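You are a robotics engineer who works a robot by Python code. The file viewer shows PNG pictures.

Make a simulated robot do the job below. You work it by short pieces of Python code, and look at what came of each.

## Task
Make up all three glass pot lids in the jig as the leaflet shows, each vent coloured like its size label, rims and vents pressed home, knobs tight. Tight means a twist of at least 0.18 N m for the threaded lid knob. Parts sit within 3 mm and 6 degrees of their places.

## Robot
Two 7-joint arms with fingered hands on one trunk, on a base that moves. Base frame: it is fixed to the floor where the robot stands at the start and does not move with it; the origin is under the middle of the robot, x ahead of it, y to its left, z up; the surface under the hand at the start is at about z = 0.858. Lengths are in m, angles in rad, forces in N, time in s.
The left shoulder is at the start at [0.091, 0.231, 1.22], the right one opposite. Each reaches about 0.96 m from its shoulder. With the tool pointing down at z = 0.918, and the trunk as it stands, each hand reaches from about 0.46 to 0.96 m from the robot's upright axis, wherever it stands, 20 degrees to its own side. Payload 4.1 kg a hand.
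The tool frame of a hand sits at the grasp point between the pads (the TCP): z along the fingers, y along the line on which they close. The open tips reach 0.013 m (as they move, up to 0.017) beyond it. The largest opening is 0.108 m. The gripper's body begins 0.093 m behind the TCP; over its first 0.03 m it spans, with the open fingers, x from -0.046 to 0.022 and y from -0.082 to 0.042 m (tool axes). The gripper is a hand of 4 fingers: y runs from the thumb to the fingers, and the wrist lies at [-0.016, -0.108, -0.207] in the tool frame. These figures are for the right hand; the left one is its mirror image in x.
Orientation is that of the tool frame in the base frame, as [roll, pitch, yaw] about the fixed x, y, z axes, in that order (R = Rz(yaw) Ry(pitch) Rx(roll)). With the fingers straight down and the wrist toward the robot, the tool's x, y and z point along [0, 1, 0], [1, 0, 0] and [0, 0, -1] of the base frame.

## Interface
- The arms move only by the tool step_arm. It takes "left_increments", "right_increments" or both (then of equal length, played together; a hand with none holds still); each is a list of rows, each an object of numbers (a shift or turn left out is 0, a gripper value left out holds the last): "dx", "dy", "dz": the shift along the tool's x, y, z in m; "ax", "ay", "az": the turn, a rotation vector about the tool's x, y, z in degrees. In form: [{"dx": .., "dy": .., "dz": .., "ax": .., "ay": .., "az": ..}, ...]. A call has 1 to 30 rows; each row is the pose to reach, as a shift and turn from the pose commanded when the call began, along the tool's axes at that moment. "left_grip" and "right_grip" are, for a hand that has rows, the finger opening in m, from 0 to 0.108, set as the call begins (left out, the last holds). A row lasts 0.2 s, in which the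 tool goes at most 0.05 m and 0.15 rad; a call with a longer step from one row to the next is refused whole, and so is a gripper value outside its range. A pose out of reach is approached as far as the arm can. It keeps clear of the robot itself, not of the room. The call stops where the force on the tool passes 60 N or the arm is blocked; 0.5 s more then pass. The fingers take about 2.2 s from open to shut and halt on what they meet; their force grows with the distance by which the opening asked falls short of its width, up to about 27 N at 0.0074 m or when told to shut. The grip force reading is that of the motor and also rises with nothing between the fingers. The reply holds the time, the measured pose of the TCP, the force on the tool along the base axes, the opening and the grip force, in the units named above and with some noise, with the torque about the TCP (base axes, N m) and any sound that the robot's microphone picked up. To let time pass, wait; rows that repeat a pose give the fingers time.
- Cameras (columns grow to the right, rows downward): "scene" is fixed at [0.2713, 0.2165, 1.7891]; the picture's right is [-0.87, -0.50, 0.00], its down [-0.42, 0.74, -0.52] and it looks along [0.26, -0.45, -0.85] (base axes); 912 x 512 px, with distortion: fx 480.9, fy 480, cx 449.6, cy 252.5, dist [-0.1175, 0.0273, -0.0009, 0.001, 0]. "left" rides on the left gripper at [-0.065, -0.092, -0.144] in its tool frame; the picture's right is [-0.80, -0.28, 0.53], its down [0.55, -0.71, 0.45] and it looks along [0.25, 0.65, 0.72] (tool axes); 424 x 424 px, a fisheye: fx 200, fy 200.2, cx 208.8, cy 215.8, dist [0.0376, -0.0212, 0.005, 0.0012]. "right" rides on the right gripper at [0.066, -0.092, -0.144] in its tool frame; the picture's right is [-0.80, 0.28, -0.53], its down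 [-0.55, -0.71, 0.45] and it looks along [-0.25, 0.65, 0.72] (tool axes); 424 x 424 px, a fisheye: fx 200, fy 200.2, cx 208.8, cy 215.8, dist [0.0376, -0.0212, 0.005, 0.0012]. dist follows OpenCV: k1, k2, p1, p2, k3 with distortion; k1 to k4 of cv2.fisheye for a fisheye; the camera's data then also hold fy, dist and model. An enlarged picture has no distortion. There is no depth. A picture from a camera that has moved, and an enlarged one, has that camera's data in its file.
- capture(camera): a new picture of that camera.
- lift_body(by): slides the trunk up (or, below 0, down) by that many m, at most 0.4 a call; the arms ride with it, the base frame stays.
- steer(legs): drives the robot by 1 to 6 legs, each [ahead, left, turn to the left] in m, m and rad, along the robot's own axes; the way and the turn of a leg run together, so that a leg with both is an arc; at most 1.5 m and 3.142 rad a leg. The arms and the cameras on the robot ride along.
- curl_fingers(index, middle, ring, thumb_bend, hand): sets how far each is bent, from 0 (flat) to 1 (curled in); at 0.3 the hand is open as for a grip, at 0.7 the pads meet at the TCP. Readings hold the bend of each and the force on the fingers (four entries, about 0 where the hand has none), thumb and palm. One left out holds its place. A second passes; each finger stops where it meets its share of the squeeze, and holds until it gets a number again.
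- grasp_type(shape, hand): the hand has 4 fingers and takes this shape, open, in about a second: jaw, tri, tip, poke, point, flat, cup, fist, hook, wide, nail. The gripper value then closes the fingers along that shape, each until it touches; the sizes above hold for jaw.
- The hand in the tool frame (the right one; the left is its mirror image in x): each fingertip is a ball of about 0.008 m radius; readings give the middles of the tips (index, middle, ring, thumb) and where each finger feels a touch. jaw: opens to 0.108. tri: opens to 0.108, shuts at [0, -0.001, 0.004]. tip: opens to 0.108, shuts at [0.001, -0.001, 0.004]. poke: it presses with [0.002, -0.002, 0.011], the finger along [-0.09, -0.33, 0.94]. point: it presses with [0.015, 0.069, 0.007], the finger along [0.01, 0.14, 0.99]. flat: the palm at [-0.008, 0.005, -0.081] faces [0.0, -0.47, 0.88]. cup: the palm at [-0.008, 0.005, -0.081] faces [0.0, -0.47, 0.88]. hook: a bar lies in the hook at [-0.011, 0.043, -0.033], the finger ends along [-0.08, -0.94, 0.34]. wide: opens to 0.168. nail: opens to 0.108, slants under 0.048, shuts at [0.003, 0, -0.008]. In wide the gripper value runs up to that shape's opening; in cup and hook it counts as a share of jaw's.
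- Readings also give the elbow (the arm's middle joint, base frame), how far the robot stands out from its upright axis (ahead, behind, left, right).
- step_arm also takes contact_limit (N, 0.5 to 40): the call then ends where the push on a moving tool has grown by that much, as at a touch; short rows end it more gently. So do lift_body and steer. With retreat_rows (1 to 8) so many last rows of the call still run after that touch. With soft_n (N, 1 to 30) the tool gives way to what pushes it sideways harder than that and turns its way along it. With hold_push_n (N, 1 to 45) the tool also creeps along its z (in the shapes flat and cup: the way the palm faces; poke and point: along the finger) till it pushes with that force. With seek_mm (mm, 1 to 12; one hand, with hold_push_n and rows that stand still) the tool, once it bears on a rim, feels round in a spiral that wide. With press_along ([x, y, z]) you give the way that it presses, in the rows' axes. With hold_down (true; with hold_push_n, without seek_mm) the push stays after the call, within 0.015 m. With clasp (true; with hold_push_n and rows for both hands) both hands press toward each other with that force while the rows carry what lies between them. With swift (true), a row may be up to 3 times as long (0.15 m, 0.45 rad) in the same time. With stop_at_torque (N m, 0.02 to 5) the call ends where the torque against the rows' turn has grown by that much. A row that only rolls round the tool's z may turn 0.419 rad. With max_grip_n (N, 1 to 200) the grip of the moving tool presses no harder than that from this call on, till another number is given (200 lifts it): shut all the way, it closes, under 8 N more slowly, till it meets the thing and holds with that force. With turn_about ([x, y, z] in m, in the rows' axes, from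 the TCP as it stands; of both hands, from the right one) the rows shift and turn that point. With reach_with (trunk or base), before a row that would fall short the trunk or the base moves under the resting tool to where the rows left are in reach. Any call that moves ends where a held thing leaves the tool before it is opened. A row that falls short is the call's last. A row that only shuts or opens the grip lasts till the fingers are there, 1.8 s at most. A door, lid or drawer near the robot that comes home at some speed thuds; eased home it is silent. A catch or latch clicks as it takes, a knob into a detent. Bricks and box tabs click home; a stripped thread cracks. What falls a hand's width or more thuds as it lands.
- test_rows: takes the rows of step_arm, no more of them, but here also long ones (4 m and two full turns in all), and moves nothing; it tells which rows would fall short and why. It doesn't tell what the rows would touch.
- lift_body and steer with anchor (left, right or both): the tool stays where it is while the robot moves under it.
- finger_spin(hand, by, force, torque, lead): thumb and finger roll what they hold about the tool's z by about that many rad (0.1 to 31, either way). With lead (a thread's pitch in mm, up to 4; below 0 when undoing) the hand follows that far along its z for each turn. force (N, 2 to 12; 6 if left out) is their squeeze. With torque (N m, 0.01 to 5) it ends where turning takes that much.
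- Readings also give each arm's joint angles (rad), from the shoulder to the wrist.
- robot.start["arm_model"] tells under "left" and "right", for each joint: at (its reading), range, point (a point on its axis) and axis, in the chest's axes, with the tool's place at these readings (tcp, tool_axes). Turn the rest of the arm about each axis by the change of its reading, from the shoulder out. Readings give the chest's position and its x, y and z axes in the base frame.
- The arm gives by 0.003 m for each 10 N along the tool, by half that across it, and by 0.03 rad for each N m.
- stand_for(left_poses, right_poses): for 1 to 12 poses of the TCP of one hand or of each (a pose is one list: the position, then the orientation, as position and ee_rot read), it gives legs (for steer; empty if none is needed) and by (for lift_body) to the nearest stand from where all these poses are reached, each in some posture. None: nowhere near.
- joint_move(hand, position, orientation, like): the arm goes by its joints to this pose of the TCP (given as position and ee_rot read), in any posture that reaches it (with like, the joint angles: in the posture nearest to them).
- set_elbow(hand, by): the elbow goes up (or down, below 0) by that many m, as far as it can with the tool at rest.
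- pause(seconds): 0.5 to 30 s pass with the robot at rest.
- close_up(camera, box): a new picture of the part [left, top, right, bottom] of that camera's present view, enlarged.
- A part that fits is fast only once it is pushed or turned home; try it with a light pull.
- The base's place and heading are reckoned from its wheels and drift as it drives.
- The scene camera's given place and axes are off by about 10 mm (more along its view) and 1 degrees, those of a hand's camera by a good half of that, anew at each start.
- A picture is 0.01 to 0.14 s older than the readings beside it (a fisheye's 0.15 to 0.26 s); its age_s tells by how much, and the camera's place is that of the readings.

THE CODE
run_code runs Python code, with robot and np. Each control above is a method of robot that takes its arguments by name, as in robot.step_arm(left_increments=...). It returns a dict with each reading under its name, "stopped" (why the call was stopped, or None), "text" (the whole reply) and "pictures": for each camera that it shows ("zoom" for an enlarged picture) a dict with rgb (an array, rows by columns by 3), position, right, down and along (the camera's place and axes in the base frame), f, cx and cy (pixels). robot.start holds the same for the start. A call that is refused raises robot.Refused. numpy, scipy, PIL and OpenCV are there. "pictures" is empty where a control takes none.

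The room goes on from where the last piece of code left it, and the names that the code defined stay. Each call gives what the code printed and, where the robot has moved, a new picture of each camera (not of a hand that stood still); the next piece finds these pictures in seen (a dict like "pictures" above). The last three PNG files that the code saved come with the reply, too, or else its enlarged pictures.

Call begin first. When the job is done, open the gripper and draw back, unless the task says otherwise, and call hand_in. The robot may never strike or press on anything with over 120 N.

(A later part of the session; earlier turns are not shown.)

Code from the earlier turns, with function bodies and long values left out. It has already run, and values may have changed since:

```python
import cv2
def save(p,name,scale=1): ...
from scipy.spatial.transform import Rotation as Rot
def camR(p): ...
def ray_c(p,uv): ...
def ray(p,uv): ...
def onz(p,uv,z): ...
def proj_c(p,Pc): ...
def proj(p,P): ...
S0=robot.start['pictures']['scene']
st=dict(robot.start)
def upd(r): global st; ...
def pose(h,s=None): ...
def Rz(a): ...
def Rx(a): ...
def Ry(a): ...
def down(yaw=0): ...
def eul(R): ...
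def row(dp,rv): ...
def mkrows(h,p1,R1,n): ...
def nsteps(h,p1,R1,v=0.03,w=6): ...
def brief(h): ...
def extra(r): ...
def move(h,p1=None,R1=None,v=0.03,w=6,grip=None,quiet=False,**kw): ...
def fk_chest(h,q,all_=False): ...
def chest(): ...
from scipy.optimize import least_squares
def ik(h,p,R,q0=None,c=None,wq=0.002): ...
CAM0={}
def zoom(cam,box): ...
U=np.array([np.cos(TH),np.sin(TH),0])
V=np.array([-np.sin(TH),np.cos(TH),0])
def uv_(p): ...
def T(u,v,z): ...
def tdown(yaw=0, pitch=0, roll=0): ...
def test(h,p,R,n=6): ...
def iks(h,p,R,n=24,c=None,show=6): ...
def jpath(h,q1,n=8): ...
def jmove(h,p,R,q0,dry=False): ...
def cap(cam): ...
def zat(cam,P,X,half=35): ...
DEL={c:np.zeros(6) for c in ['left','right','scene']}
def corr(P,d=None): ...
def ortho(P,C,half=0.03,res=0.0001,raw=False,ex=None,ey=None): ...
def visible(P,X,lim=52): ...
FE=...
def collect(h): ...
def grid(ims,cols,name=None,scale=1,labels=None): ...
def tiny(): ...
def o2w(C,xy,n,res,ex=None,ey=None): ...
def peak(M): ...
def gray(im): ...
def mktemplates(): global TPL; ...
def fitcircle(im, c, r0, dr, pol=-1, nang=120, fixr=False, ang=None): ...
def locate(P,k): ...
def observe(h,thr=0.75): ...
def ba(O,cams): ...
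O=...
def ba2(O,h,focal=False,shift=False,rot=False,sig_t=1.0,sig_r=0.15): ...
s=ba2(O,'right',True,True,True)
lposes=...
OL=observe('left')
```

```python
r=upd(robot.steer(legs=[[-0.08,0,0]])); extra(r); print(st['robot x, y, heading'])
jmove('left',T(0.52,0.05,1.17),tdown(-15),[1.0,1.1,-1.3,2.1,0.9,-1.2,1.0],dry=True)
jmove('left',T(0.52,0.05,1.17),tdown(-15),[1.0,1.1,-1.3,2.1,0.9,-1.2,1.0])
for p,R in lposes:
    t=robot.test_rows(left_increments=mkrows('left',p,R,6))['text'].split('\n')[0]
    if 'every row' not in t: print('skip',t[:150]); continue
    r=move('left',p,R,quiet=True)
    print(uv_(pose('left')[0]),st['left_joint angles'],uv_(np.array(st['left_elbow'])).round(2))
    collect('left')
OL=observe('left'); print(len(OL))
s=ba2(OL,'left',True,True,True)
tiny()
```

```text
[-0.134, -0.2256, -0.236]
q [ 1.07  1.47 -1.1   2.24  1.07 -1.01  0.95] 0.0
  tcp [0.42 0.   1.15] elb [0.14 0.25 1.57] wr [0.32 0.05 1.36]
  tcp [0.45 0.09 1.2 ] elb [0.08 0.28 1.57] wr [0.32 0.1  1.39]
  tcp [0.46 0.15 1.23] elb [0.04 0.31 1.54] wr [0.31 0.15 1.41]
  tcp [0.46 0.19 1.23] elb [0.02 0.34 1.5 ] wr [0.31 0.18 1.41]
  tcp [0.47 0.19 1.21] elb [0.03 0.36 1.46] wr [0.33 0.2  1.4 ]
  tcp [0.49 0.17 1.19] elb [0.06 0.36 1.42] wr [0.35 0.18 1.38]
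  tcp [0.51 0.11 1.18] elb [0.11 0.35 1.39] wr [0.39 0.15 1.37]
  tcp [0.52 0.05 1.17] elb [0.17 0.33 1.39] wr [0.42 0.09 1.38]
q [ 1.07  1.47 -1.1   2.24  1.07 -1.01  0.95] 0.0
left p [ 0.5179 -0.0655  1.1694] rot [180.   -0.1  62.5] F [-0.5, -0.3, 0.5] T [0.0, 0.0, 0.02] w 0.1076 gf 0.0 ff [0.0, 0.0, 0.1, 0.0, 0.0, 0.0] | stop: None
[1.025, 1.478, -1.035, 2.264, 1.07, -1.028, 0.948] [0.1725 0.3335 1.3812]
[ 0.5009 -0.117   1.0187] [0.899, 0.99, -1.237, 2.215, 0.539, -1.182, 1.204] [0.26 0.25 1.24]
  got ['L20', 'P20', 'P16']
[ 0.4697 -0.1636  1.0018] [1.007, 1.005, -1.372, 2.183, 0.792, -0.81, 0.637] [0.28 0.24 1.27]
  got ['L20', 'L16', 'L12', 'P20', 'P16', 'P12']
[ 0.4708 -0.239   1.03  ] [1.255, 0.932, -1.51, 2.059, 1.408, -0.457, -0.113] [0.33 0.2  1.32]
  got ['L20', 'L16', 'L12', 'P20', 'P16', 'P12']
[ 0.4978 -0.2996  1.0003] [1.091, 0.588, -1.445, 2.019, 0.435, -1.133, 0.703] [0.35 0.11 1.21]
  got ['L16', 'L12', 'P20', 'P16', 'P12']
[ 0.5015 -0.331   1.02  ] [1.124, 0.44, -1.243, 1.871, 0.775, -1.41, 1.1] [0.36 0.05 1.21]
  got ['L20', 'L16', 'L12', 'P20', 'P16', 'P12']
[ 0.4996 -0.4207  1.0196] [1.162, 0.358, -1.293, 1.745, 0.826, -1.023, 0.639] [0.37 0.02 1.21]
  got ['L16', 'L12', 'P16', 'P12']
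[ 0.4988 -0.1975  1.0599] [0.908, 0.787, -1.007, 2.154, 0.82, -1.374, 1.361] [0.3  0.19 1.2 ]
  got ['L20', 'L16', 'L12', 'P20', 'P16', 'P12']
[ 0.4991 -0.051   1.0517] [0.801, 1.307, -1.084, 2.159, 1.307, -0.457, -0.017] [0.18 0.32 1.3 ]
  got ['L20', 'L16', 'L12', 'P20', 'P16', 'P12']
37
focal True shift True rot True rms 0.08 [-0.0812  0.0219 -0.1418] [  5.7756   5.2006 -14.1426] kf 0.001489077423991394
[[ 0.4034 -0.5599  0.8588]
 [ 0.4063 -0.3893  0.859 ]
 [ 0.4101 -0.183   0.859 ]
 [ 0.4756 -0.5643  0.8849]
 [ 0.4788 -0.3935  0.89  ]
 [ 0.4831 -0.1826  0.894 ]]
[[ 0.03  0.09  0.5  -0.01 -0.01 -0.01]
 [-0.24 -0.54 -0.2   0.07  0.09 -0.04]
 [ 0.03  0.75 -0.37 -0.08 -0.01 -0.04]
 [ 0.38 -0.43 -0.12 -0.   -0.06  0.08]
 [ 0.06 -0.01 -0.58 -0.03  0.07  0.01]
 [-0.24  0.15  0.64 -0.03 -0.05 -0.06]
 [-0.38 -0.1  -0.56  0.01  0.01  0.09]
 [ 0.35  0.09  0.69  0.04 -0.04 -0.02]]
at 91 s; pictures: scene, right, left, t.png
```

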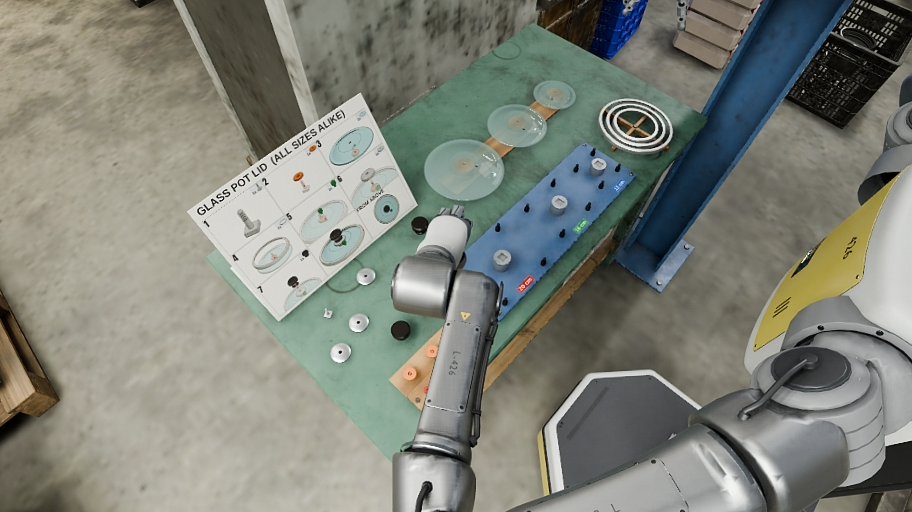

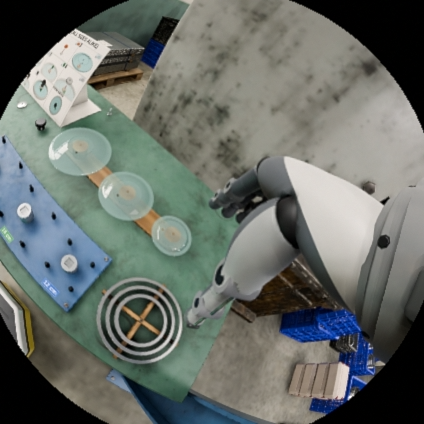

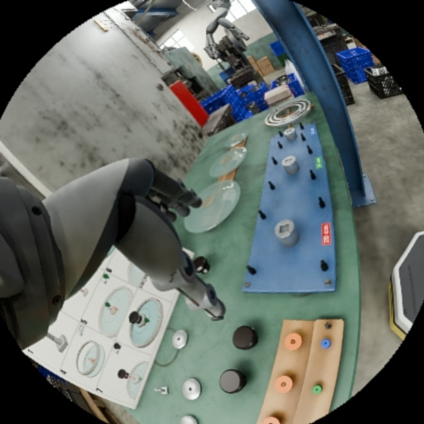

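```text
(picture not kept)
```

```python
def bajoint():
    keys=sorted(FE); OO=O+OL; views=sorted(set((o[0],o[1]) for o in OO)); nv=len(views)
    dc=[ray_c(o[3],o[4])[0] for o in OO]
    def f(x):
        D={'right':x[:6],'left':x[6:12]}; G=x[12:18]; Xs=x[18:36].reshape(-1,3); S=x[36:].reshape(nv,6); out=[]
        XL=(Xs-Xs.mean(0))@Rot.from_rotvec(G[:3]).as_matrix().T+Xs.mean(0)+G[3:]
        for (hh,i,k,P,uv,s_,r),d in zip(OO,dc):
            Q=corr(P,D[hh]); X=(Xs if hh=='right' else XL)[keys.index(k)]; j=views.index((hh,i))
            dd=camR(Q)@d; dd=dd+np.cross(S[j,3:],dd); e=X-Q['position']-S[j,:3]; out.append((e-dd*(e@dd))*1000)
        out.append(S[:,:3].ravel()*1000*0.1/0.6); out.append(np.degrees(S[:,3:].ravel())*0.1/0.08); out.append(np.degrees(G[:2])*1)
        out.append([(np.linalg.norm((Xs[5]-Xs[3])[:2])-0.38)*1000*0.3])
        return np.concatenate(out)
    x0=np.r_[DEL['right'],s.x[:6],np.zeros(6),np.concatenate([FE[k] for k in keys]),np.zeros(6*nv)]
    return least_squares(f,x0,x_scale=0.001,max_nfev=12)
sj=bajoint(); x=sj.x
print('right',np.degrees(x[:3]),x[3:6]*1000,'left',np.degrees(x[6:9]),x[9:12]*1000,'G',np.degrees(x[12:15]),x[15:18]*1000); print(uv_(x[18:36].reshape(-1,3)))
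print(np.sqrt(np.mean(sj.fun[:3*(len(O)+len(OL))]**2)*3))
DEL['right']=x[:6].copy(); DEL['left']=x[6:12].copy()
Xs=x[18:36].reshape(-1,3); XL=(Xs-Xs.mean(0))@Rot.from_rotvec(x[12:15]).as_matrix().T+Xs.mean(0)+x[15:18]
for k,X in zip(sorted(FE),XL): FE[k]=X.copy()
JIG={k:FE[k].copy() for k in FE}
def tips(h):
    p,R=pose(h); return p+np.array(st[h+'_fingertips'])@R.T
def drawc(im,Q,C,r,col=(255,0,0),ax=(0,0,1),sc=1):
    ax=np.array(ax,float); ax/=np.linalg.norm(ax); e1=np.cross(ax,[0.3,0.9,0.1]); e1/=np.linalg.norm(e1); e2=np.cross(ax,e1)
    a=np.linspace(0,2*np.pi,60); pts=(proj(Q,C+r*(np.cos(a)[:,None]*e1+np.sin(a)[:,None]*e2))+0.5)*sc-0.5
    cv2.polylines(im,[np.round(pts*16).astype(np.int32)],True,col,1,cv2.LINE_AA,4)
def zt(cam,X,half=35,P=None):
    P=P or cap(cam)
    return zat(cam,corr(P),X,half)
r=move('left',T(0.55,0.05,1.05),tdown(-30),quiet=True)
upd(robot.grasp_type(shape='tip',hand='left')); r=move('left',grip=0.02); upd(robot.pause(seconds=1)); print(st['left_fingertips'],st['left_gripper_width'])
upd(robot.grasp_type(shape='nail',hand='right')); r=move('right',grip=0.02); upd(robot.pause(seconds=1)); print(st['right_fingertips'],st['right_gripper_width'])
ims=[]
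for h in ['left','right']:
    z=zt(h,pose(h)[0],45); Q=corr(z); im=z['rgb'].copy()
    for t in tips(h): drawc(im,Q,t,0.008,ax=t-Q['position'])
    ims.append(im)
grid(ims,2,'a.png',1.5)
```

```text
right [-0.502   0.3893  0.8797] [ 0.8301  1.068  -3.7568] left [-0.0394 -0.0332 -0.1223] [  6.0141   5.664  -13.9856] G [-0.0503  0.1329 -0.0355] [-1.4578  0.2446 -1.1298]
[[ 0.4055 -0.5573  0.861 ]
 [ 0.4082 -0.3889  0.8603]
 [ 0.4121 -0.1832  0.8599]
 [ 0.4772 -0.5623  0.8868]
 [ 0.4803 -0.3924  0.8921]
 [ 0.4846 -0.1825  0.8958]]
0.18943595358931356
left p [ 0.5482 -0.0751  1.0511] rot [-179.7    0.1   47.4] F [-1.1, 0.1, 0.9] T [-0.02, 0.01, 0.04] w 0.0175 gf 0.2 ff [0.0, 0.0, 0.1, 0.0, 0.0, 0.0] | stop: None
[[-0.0007, 0.0169, 0.0045], [0.0098, -0.0042, -0.0512], [0.0268, -0.0074, -0.0603], [0.001, -0.0183, 0.0032]] 0.0196
right p [ 0.3526 -0.8167  1.1998] rot [-179.6   -0.3   87.4] F [0.7, 0.4, -1.1] T [-0.01, 0.01, 0.05] w 0.0204 gf 0.1 ff [0.0, 0.0, 0.1, 0.1, 0.1, 0.0] | stop: None
[[0.0021, 0.0181, -0.0073], [-0.0103, -0.004, -0.0507], [-0.0272, -0.0074, -0.0597], [0.0007, -0.0181, -0.009]] 0.0204
at 102 s; pictures: scene, right, left, a.png
```

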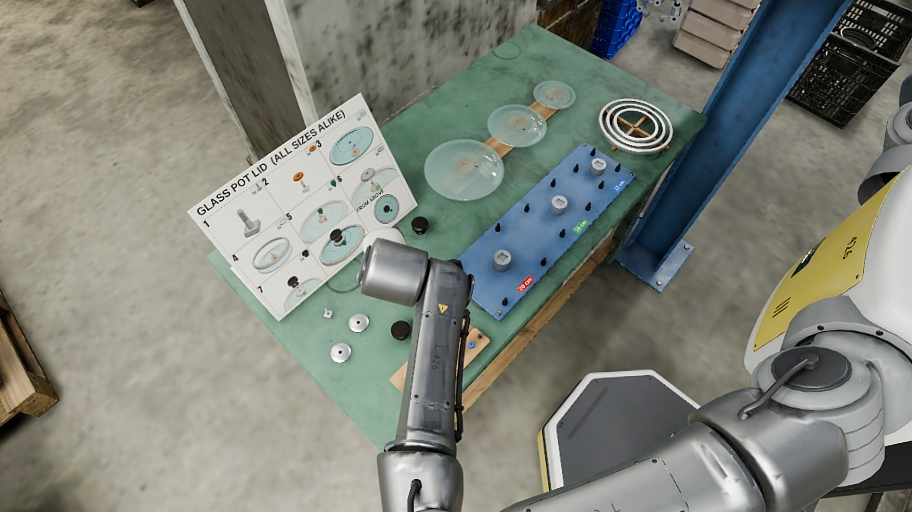

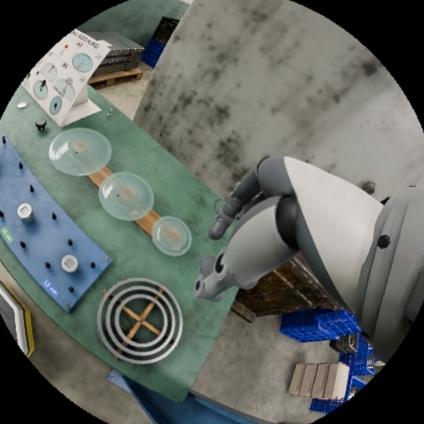

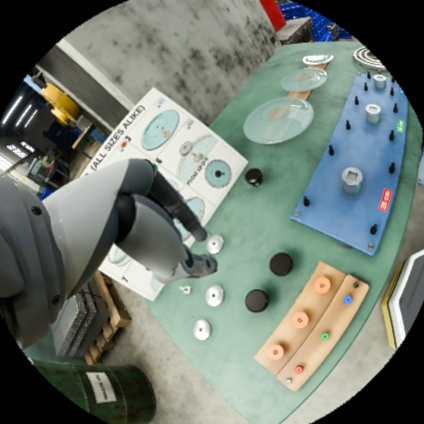

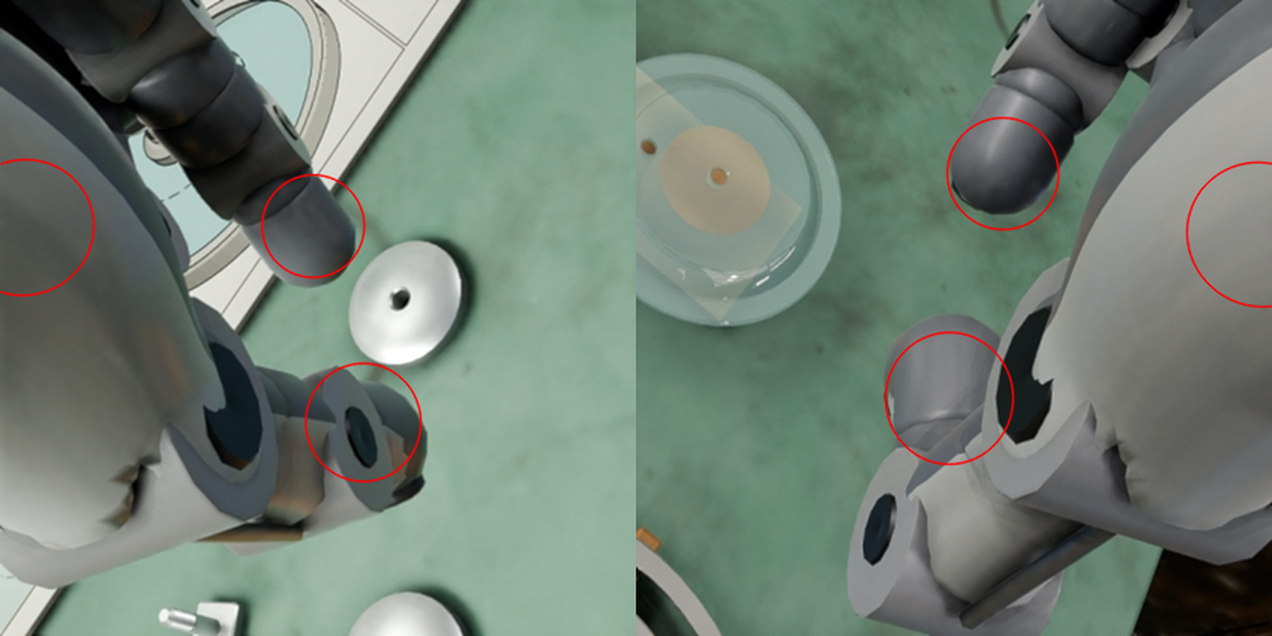

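```python
off=T(-0.011,0.012,0)
PT={'screw1':T(0.687,0.14,0.865)+off,'cap2':T(0.627,0.108,0.858)+off,'knobB':T(0.542,-0.007,0.875)+off,'w1':T(0.466,-0.013,0.875)+off,'vb':T(0.418,-0.011,0.872)+off,'P20':FE['P20']}
SV=[]
for p,R in [(T(0.62,0.14,0.97),tdown(-40)),(T(0.56,0.0,0.97),tdown(-70,0)),]:
    r=move('left',p,R,quiet=True); robot.pause(seconds=0.5); P=cap('left')
    SV.append({k:zt('left',X,28,P) for k,X in PT.items()})
grid([d[k]['rgb'] for d in SV for k in PT],3,'a.png')
```

```text
at 107 s; pictures: scene, left, a.png
```

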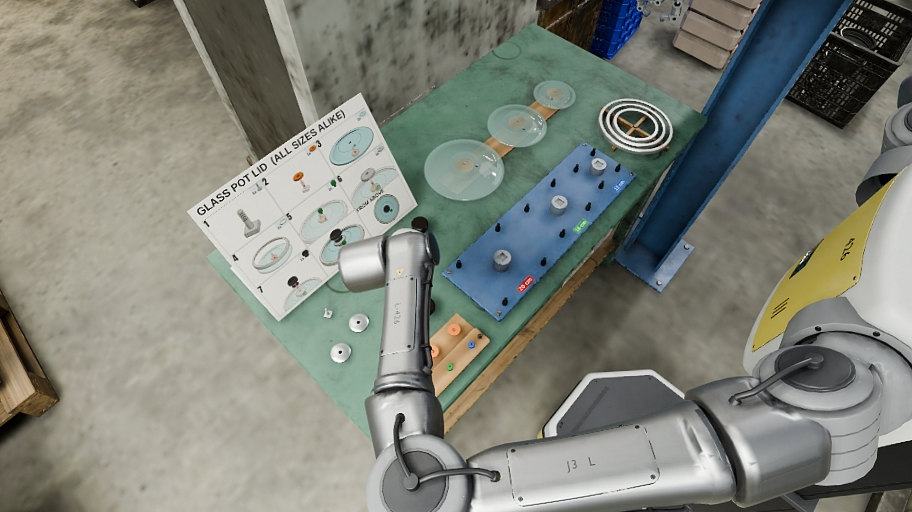

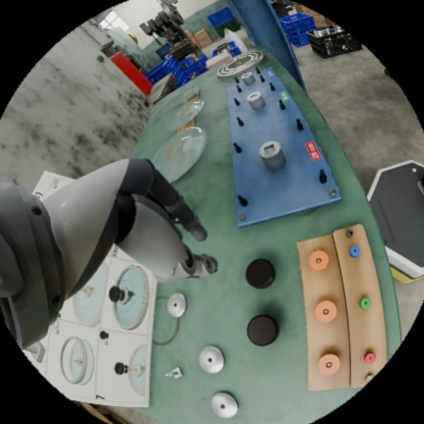

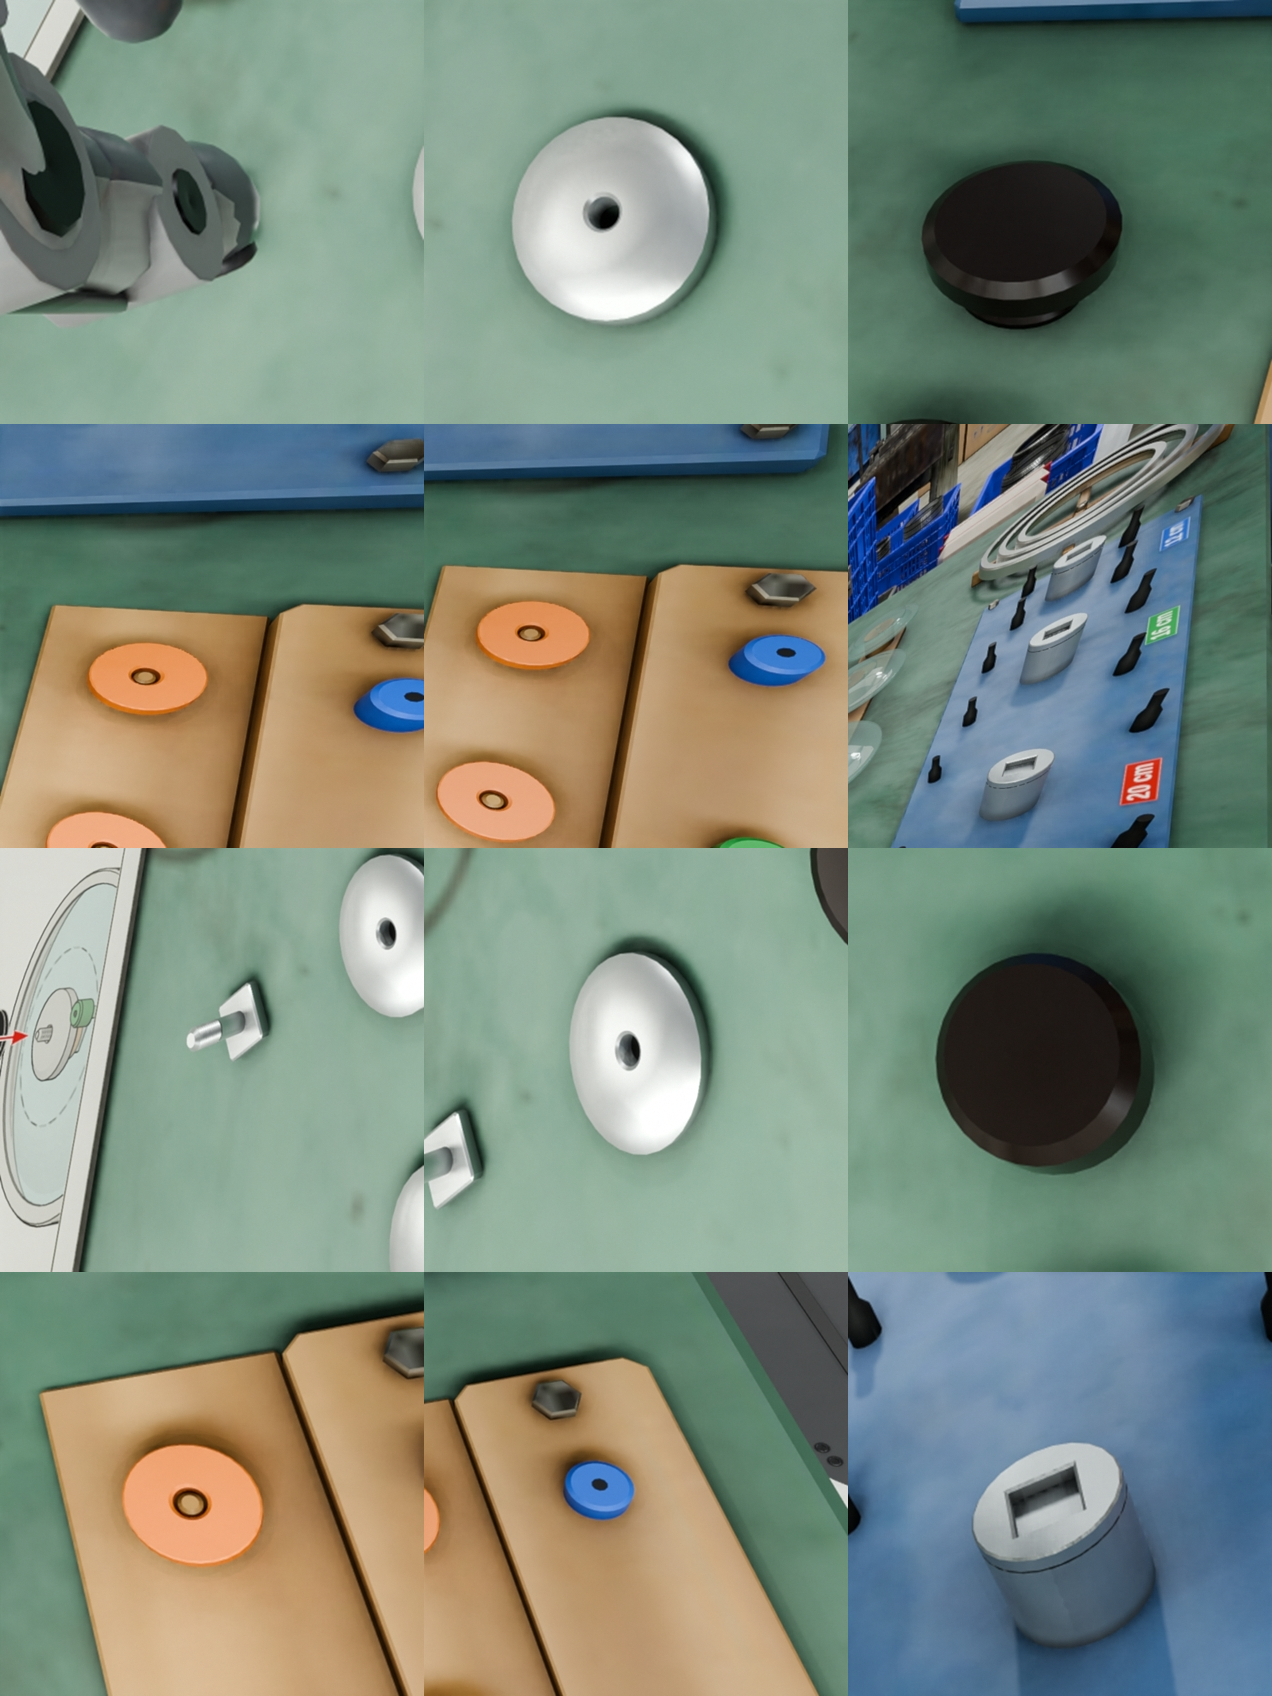

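```python
def tri(obs,verbose=True):
    A=np.zeros((3,3)); b=np.zeros(3); L=[]
    for P,uv in obs:
        Q=corr(P); d=ray(Q,uv)[0]; M=np.eye(3)-np.outer(d,d); A+=M; b+=M@Q['position']; L.append((M,Q['position']))
    X=np.linalg.solve(A,b)
    if verbose: print('tri',uv_(X),'miss mm',[round(float(np.linalg.norm(M@(X-c))*1000),2) for M,c in L])
    return X
a,b=SV
PT['cap2']=tri([(a['cap2'],(602-424,212)),(b['cap2'],(628-424,1050-848))])
PT['knobB']=tri([(a['knobB'],(1021-848,222)),(b['knobB'],(1031-848,1054-848))])
PT['w1']=tri([(a['w1'],(146,677-424)),(b['w1'],(190,1503-1272))])
PT['vb']=tri([(a['vb'],(786-424,652-424)),(b['vb'],(599-424,1484-1272))])
def elev(P,C,half=0.03,res=0.00015):
    Q=corr(P); d=np.asarray(C)-Q['position']; d[2]=0; d/=np.linalg.norm(d)
    ex=np.cross(d,[0,0,1.]); return ortho(P,C,half,res,ex=ex,ey=np.array([0,0,-1.]))
def ticks(im,res,step=0.005):
    im=np.ascontiguousarray(im.copy()); n=im.shape[0]; c=(n-1)/2
    K=int(c*res/step)
    for k in range(-K,K+1):
        x=int(round(c+k*step/res)); L=10 if k%2==0 else 5
        cv2.line(im,(x,0),(x,L),(255,255,0)); cv2.line(im,(0,x),(L,x),(255,255,0)); cv2.line(im,(x,n-1),(x,n-1-L),(255,255,0)); cv2.line(im,(n-1,x),(n-1-L,x),(255,255,0))
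    cv2.drawMarker(im,(int(c),int(c)),(255,0,0),cv2.MARKER_CROSS,9,1)
    return im
r=move('left',T(0.52,0.22,0.93),tdown(-45,40),quiet=True); robot.pause(seconds=0.5); P=cap('left'); print(uv_(corr(P)['position']))
SV.append({k:zt('left',X,22,P) for k,X in PT.items()})
c=SV[2]
PT['screw1']=tri([(b['screw1'],(192,1042-848)),(S0|{'cam':'scene'},(326.7,309))])
grid([ticks(elev(c[k],PT[k]),0.00015) for k in PT],3,'a.png')
```

```text
tri [0.6189 0.124  0.8573] miss mm [0.56, 0.56]
tri [0.5322 0.008  0.8809] miss mm [0.22, 0.22]
tri [0.4565 0.0036 0.8643] miss mm [0.32, 0.32]
tri [0.4087 0.0043 0.8682] miss mm [0.41, 0.41]
[0.3446 0.2959 0.9739]
tri [0.6718 0.1447 0.8984] miss mm [8.8, 8.8]
at 109 s; pictures: scene, left, a.png
```

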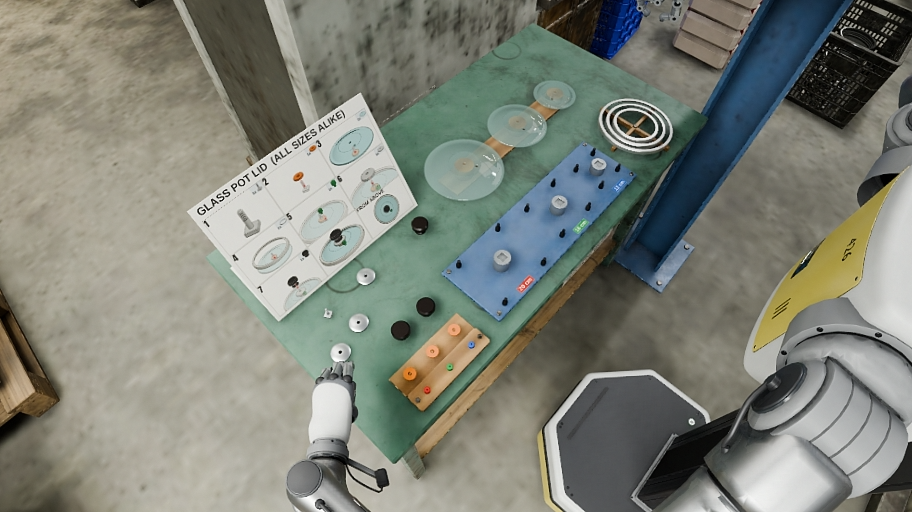

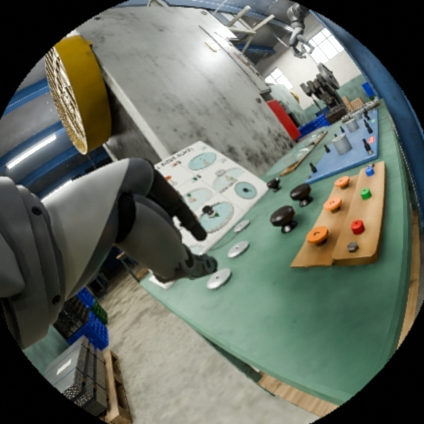

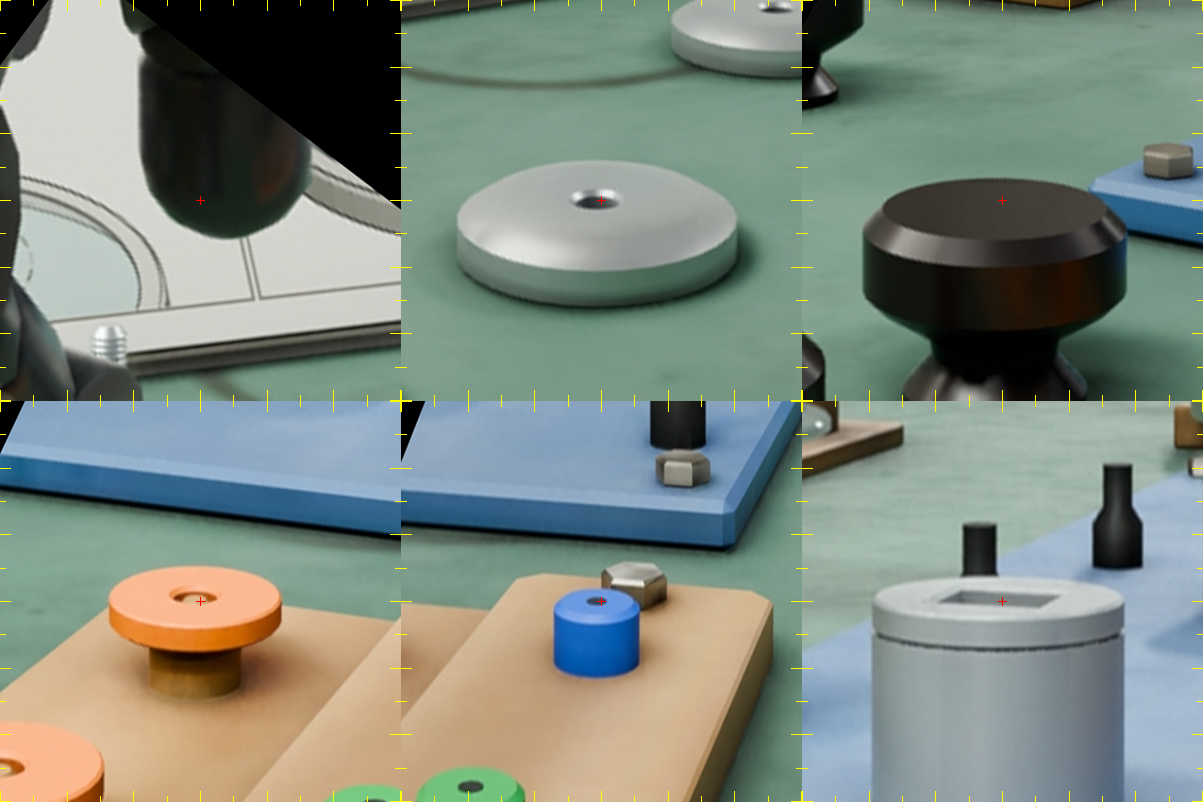

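```python
ZT=0.850
X=onz(corr(b['screw1']),(192,1042-848),0.878); print(uv_(X))
def look(h,X,half=24,wait=True):
    if wait: upd(robot.pause(seconds=0.5))
    return zt(h,X,half)
r=move('left',T(0.60,0.2,1.0),tdown(-60),quiet=True)
r=move('left',T(0.68,0.10,0.95),tdown(-80),quiet=True); v1=look('left',X-[0,0,0.012])
r=move('left',T(0.66,0.17,0.93),tdown(-20),quiet=True); v2=look('left',X-[0,0,0.012])
ims=[]
for v in (v1,v2):
    ims+= [ticks(ortho(v,np.r_[X[:2],0.854],0.02,0.0001),0.0001),ticks(ortho(v,X,0.02,0.0001),0.0001),ticks(elev(v,X-[0,0,0.012],0.02,0.0001),0.0001)]
grid(ims,3,'a.png')
```

```text
[0.6811 0.1553 0.878 ]
at 117 s; pictures: scene, left, a.png
```

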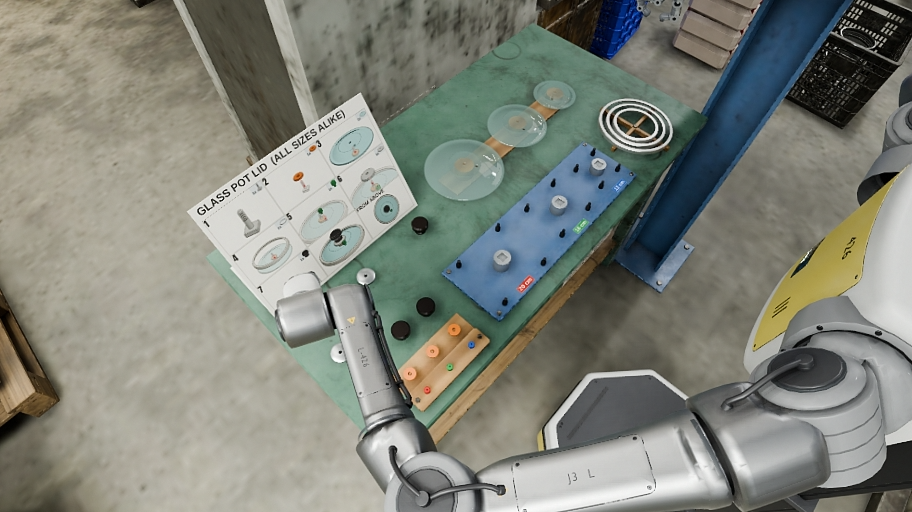

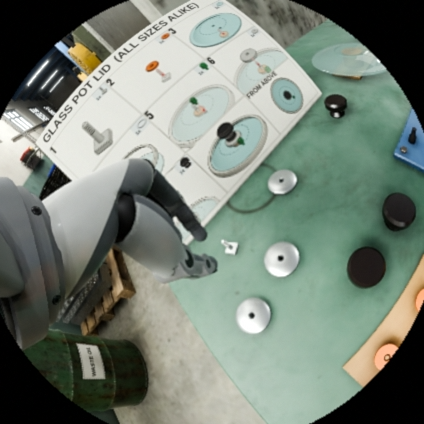

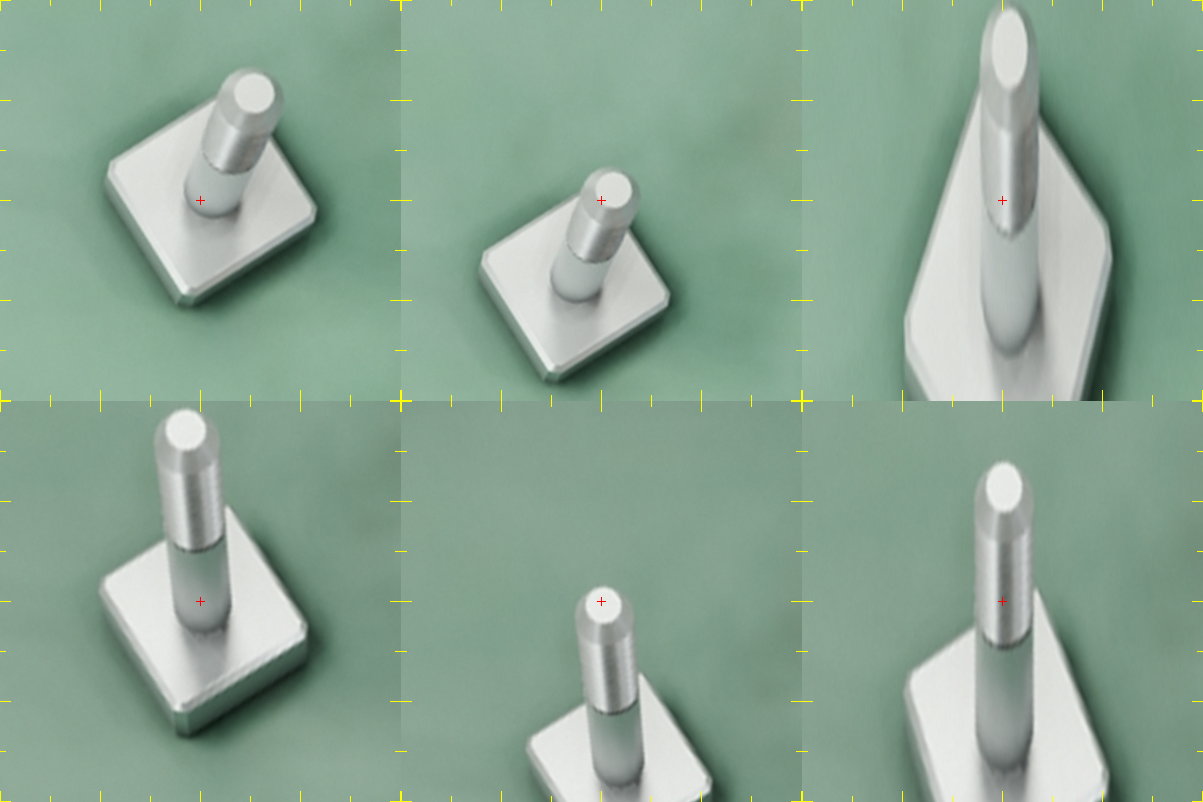

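```python
def go(h,p,R=None,tol=0.00025,v=0.02,w=6,**kw):
    R=pose(h)[1] if R is None else R
    r=move(h,p,R,v=v,w=w,quiet=True,**kw)
    if r['stopped']: return r
    for i in range(3):
        a,B=pose(h)
        if np.linalg.norm(a-p)<tol and np.degrees(Rot.from_matrix(B.T@R).magnitude())<0.25: break
        r=move(h,p,R,quiet=True,**{k:x for k,x in kw.items() if k!='grip'})
        if r['stopped']: return r
    return r
def intool(h,X):
    p,R=pose(h); return (np.asarray(X)-p)@R
S1=X+T(-0.0005,-0.0001,0)
go('left',np.r_[S1[:2],0.90],tdown(-20),grip=0.016)
go('left',np.r_[S1[:2],0.873],tdown(-20),contact_limit=4); brief('left')
v=look('left',S1-[0,0,0.01],30); Q=corr(v); im=v['rgb'].copy()
for t in tips('left')[[0,3]]: drawc(im,Q,t,0.008,ax=t-Q['position'])
drawc(im,Q,S1,0.00175,(0,255,0))
print(st['left_fingertips'],intool('left',S1))
sc=zt('scene',pose('left')[0],45)
grid([im,sc['rgb'][45:469,200:700]],2,'a.png',1.3)
```

```text
left p [0.6989 0.0024 0.8736] rot [-179.9    0.    57.2] F [0.3, -1.0, 0.1] T [0.01, 0.01, 0.0] w 0.016 gf 0.1 ff [0.0, 0.1, 0.0, 0.0, 0.0, 0.0] | stop: None
[[0.0, 0.0156, 0.004], [0.0092, -0.0035, -0.051], [0.0268, -0.0074, -0.0603], [-0.0002, -0.0172, 0.0027]] [-0.0006 -0.0004 -0.0042]
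at 124 s; pictures: scene, left, a.png
```

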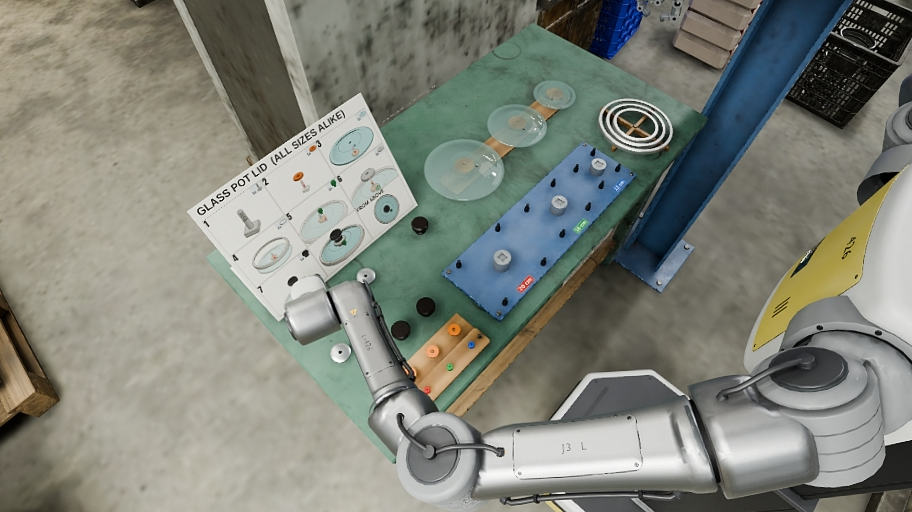

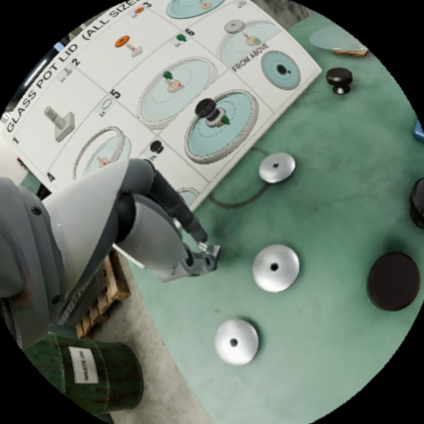

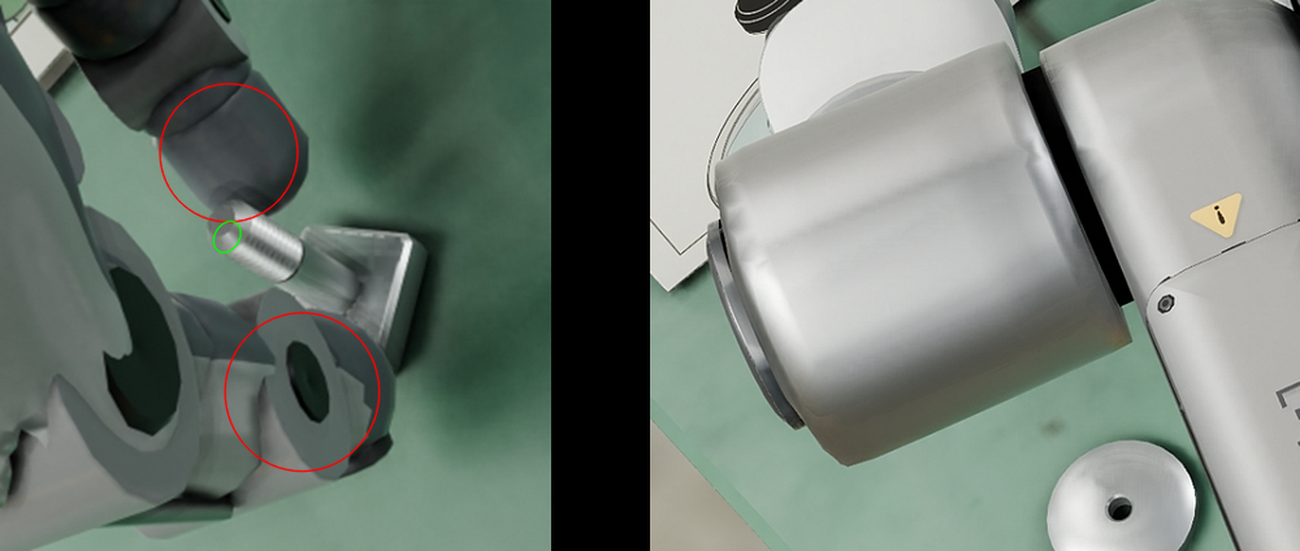

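```python
def still(h,n=1,**kw):
    a={h+'_increments':[row([0,0,0],[0,0,0])]*n}
    if 'grip' in kw: a[h+'_grip']=kw.pop('grip')
    r=upd(robot.step_arm(**a,**kw)); return r
def grip(h,w,n=1,**kw):
    r=still(h,n,grip=w,**kw); brief(h); extra(r); return r
def rel(h,d,**kw):
    return move(h,pose(h)[0]+np.array(d),**kw)
grip('left',0.0,3,max_grip_n=10); upd(robot.pause(seconds=1)); brief('left'); print(st['left_fingertips'])
g1=look('left',S1-[0,0,0.01],30,False)
rel('left',[0,0,0.05],v=0.01)
g2=look('left',pose('left')[0]-[0,0,0.005],30)
grid([v['rgb'],g1['rgb'],g2['rgb']],3,'a.png')
```

```text
left p [0.6988 0.002  0.8739] rot [-179.9    0.1   57.2] F [0.6, 0.8, 0.0] T [0.01, 0.04, 0.02] w 0.0036 gf 10.1 ff [8.3, 0.0, 0.0, 0.1, 8.3, 0.1] | stop: None
left p [0.6988 0.002  0.8738] rot [-179.9    0.1   57.2] F [0.5, 0.0, 0.0] T [0.02, 0.01, -0.01] w 0.0039 gf 10.0 ff [8.0, 0.1, 0.0, 0.0, 8.1, 0.0] | stop: None
[[-0.0024, 0.0075, 0.0036], [0.0088, -0.0023, -0.0633], [0.0272, -0.0051, -0.0709], [-0.0008, -0.0089, 0.0025]]
left p [ 0.6985 -0.0004  0.9244] rot [-179.9    0.    57.2] F [1.3, 0.4, 0.3] T [-0.01, 0.0, 0.0] w 0.0036 gf 9.6 ff [8.2, 0.0, 0.0, 0.1, 8.1, 0.1] | stop: None
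at 130 s; pictures: scene, left, a.png
```

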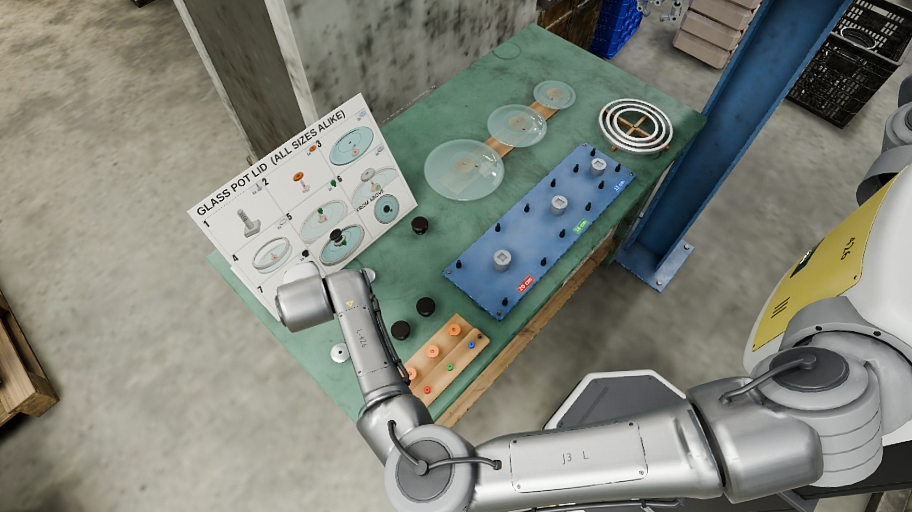

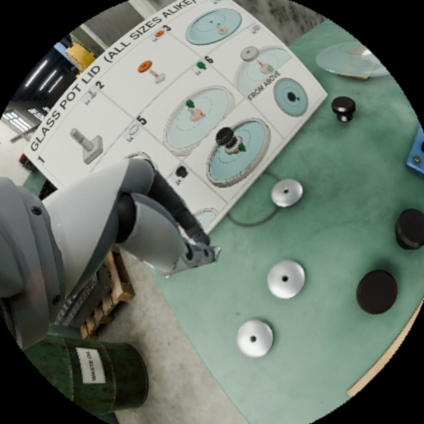

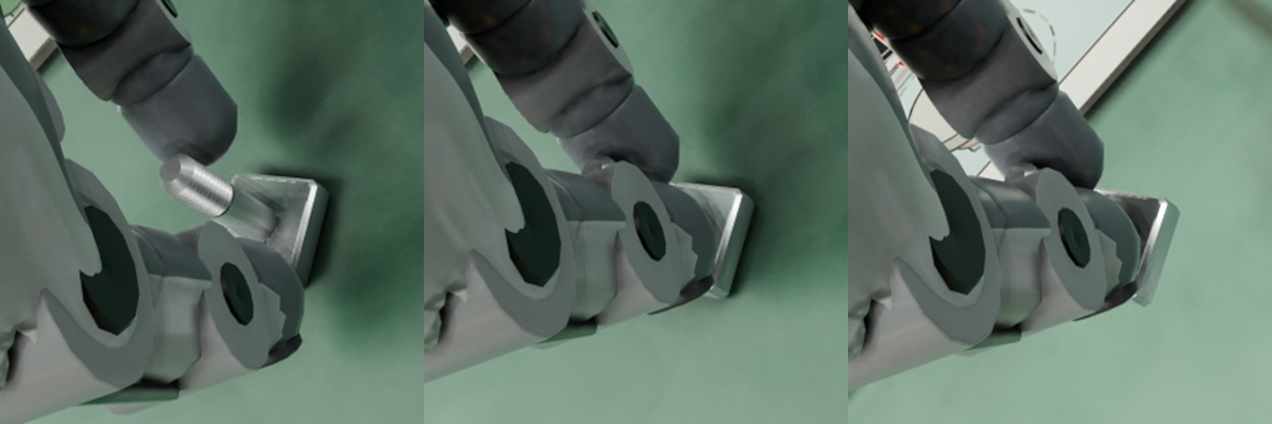

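```python
def camtool(h):
    t,Rc=CAM0[h]; d=DEL[h]
    return t+Rc@d[3:], Rc@Rot.from_rotvec(d[:3]).as_matrix()
for h in ['left','right']:
    P=cap(h); upd(robot.pause(seconds=0.5)); P=cap(h); p,R=pose(h); u_,_,vt=np.linalg.svd(R.T@camR(P)); CAM0[h]=(R.T@(P['position']-p),u_@vt); print(CAM0[h][0],camtool(h)[0])
def observer(h,X,az,dist=0.22,ztcp=0.96,pitch=15,side=25):
    # az: table azimuth of the line of sight
    R=tdown(az-side if h=='right' else az+side,pitch)
    c=np.asarray(X)-dist*(np.cos(np.radians(az))*U+np.sin(np.radians(az))*V)
    p=c-R@camtool(h)[0]; p[2]=ztcp
    return p,R
rel('left',[0,0,0.04],quiet=True)
go('left',FE['P20']+[0,0,0.05],tdown(-54),v=0.025); brief('left')
p,R=observer('right',FE['P20'],68); test('right',p,R)
move('right',p+[0,0,0.1],R,quiet=True); move('right',p,R)
vr=look('right',FE['P20']+[0,0,0.02],32); vl=look('left',FE['P20']+[0,0,0.015],40)
grid([vl['rgb'],vr['rgb'],ticks(elev(vr,FE['P20']+[0,0,0.025],0.035,0.000165),0.000165)],3,'a.png')
```

```text
[-0.0644 -0.0918 -0.1436] [-0.0695 -0.1066 -0.1479]
[ 0.0666 -0.09   -0.1433] [ 0.0663 -0.0929 -0.146 ]
left p [ 0.4319 -0.2854  0.944 ] rot [-180.    -0.3   23.5] F [0.6, 0.0, 0.2] T [0.0, -0.03, 0.01] w 0.0036 gf 4.5 ff [3.7, 0.0, 0.0, 0.1, 3.7, 0.0] | stop: None
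[ 0.5394 -0.3481  0.96  ] every row is in reach | q [ 0.66  0.84 -1.09  1.94  0.46 -0.67  0.65] 0.0 elb [ 0.22 -0.73  1.15]
right p [ 0.4494 -0.4585  0.9568] rot [164.7  -0.1 120.5] F [1.0, -0.7, 0.9] T [0.02, 0.02, 0.01] w 0.0204 gf 0.0 ff [0.1, 0.0, 0.1, 0.0, 0.1, 0.0] | stop: None
at 144 s; pictures: scene, right, left, a.png
```

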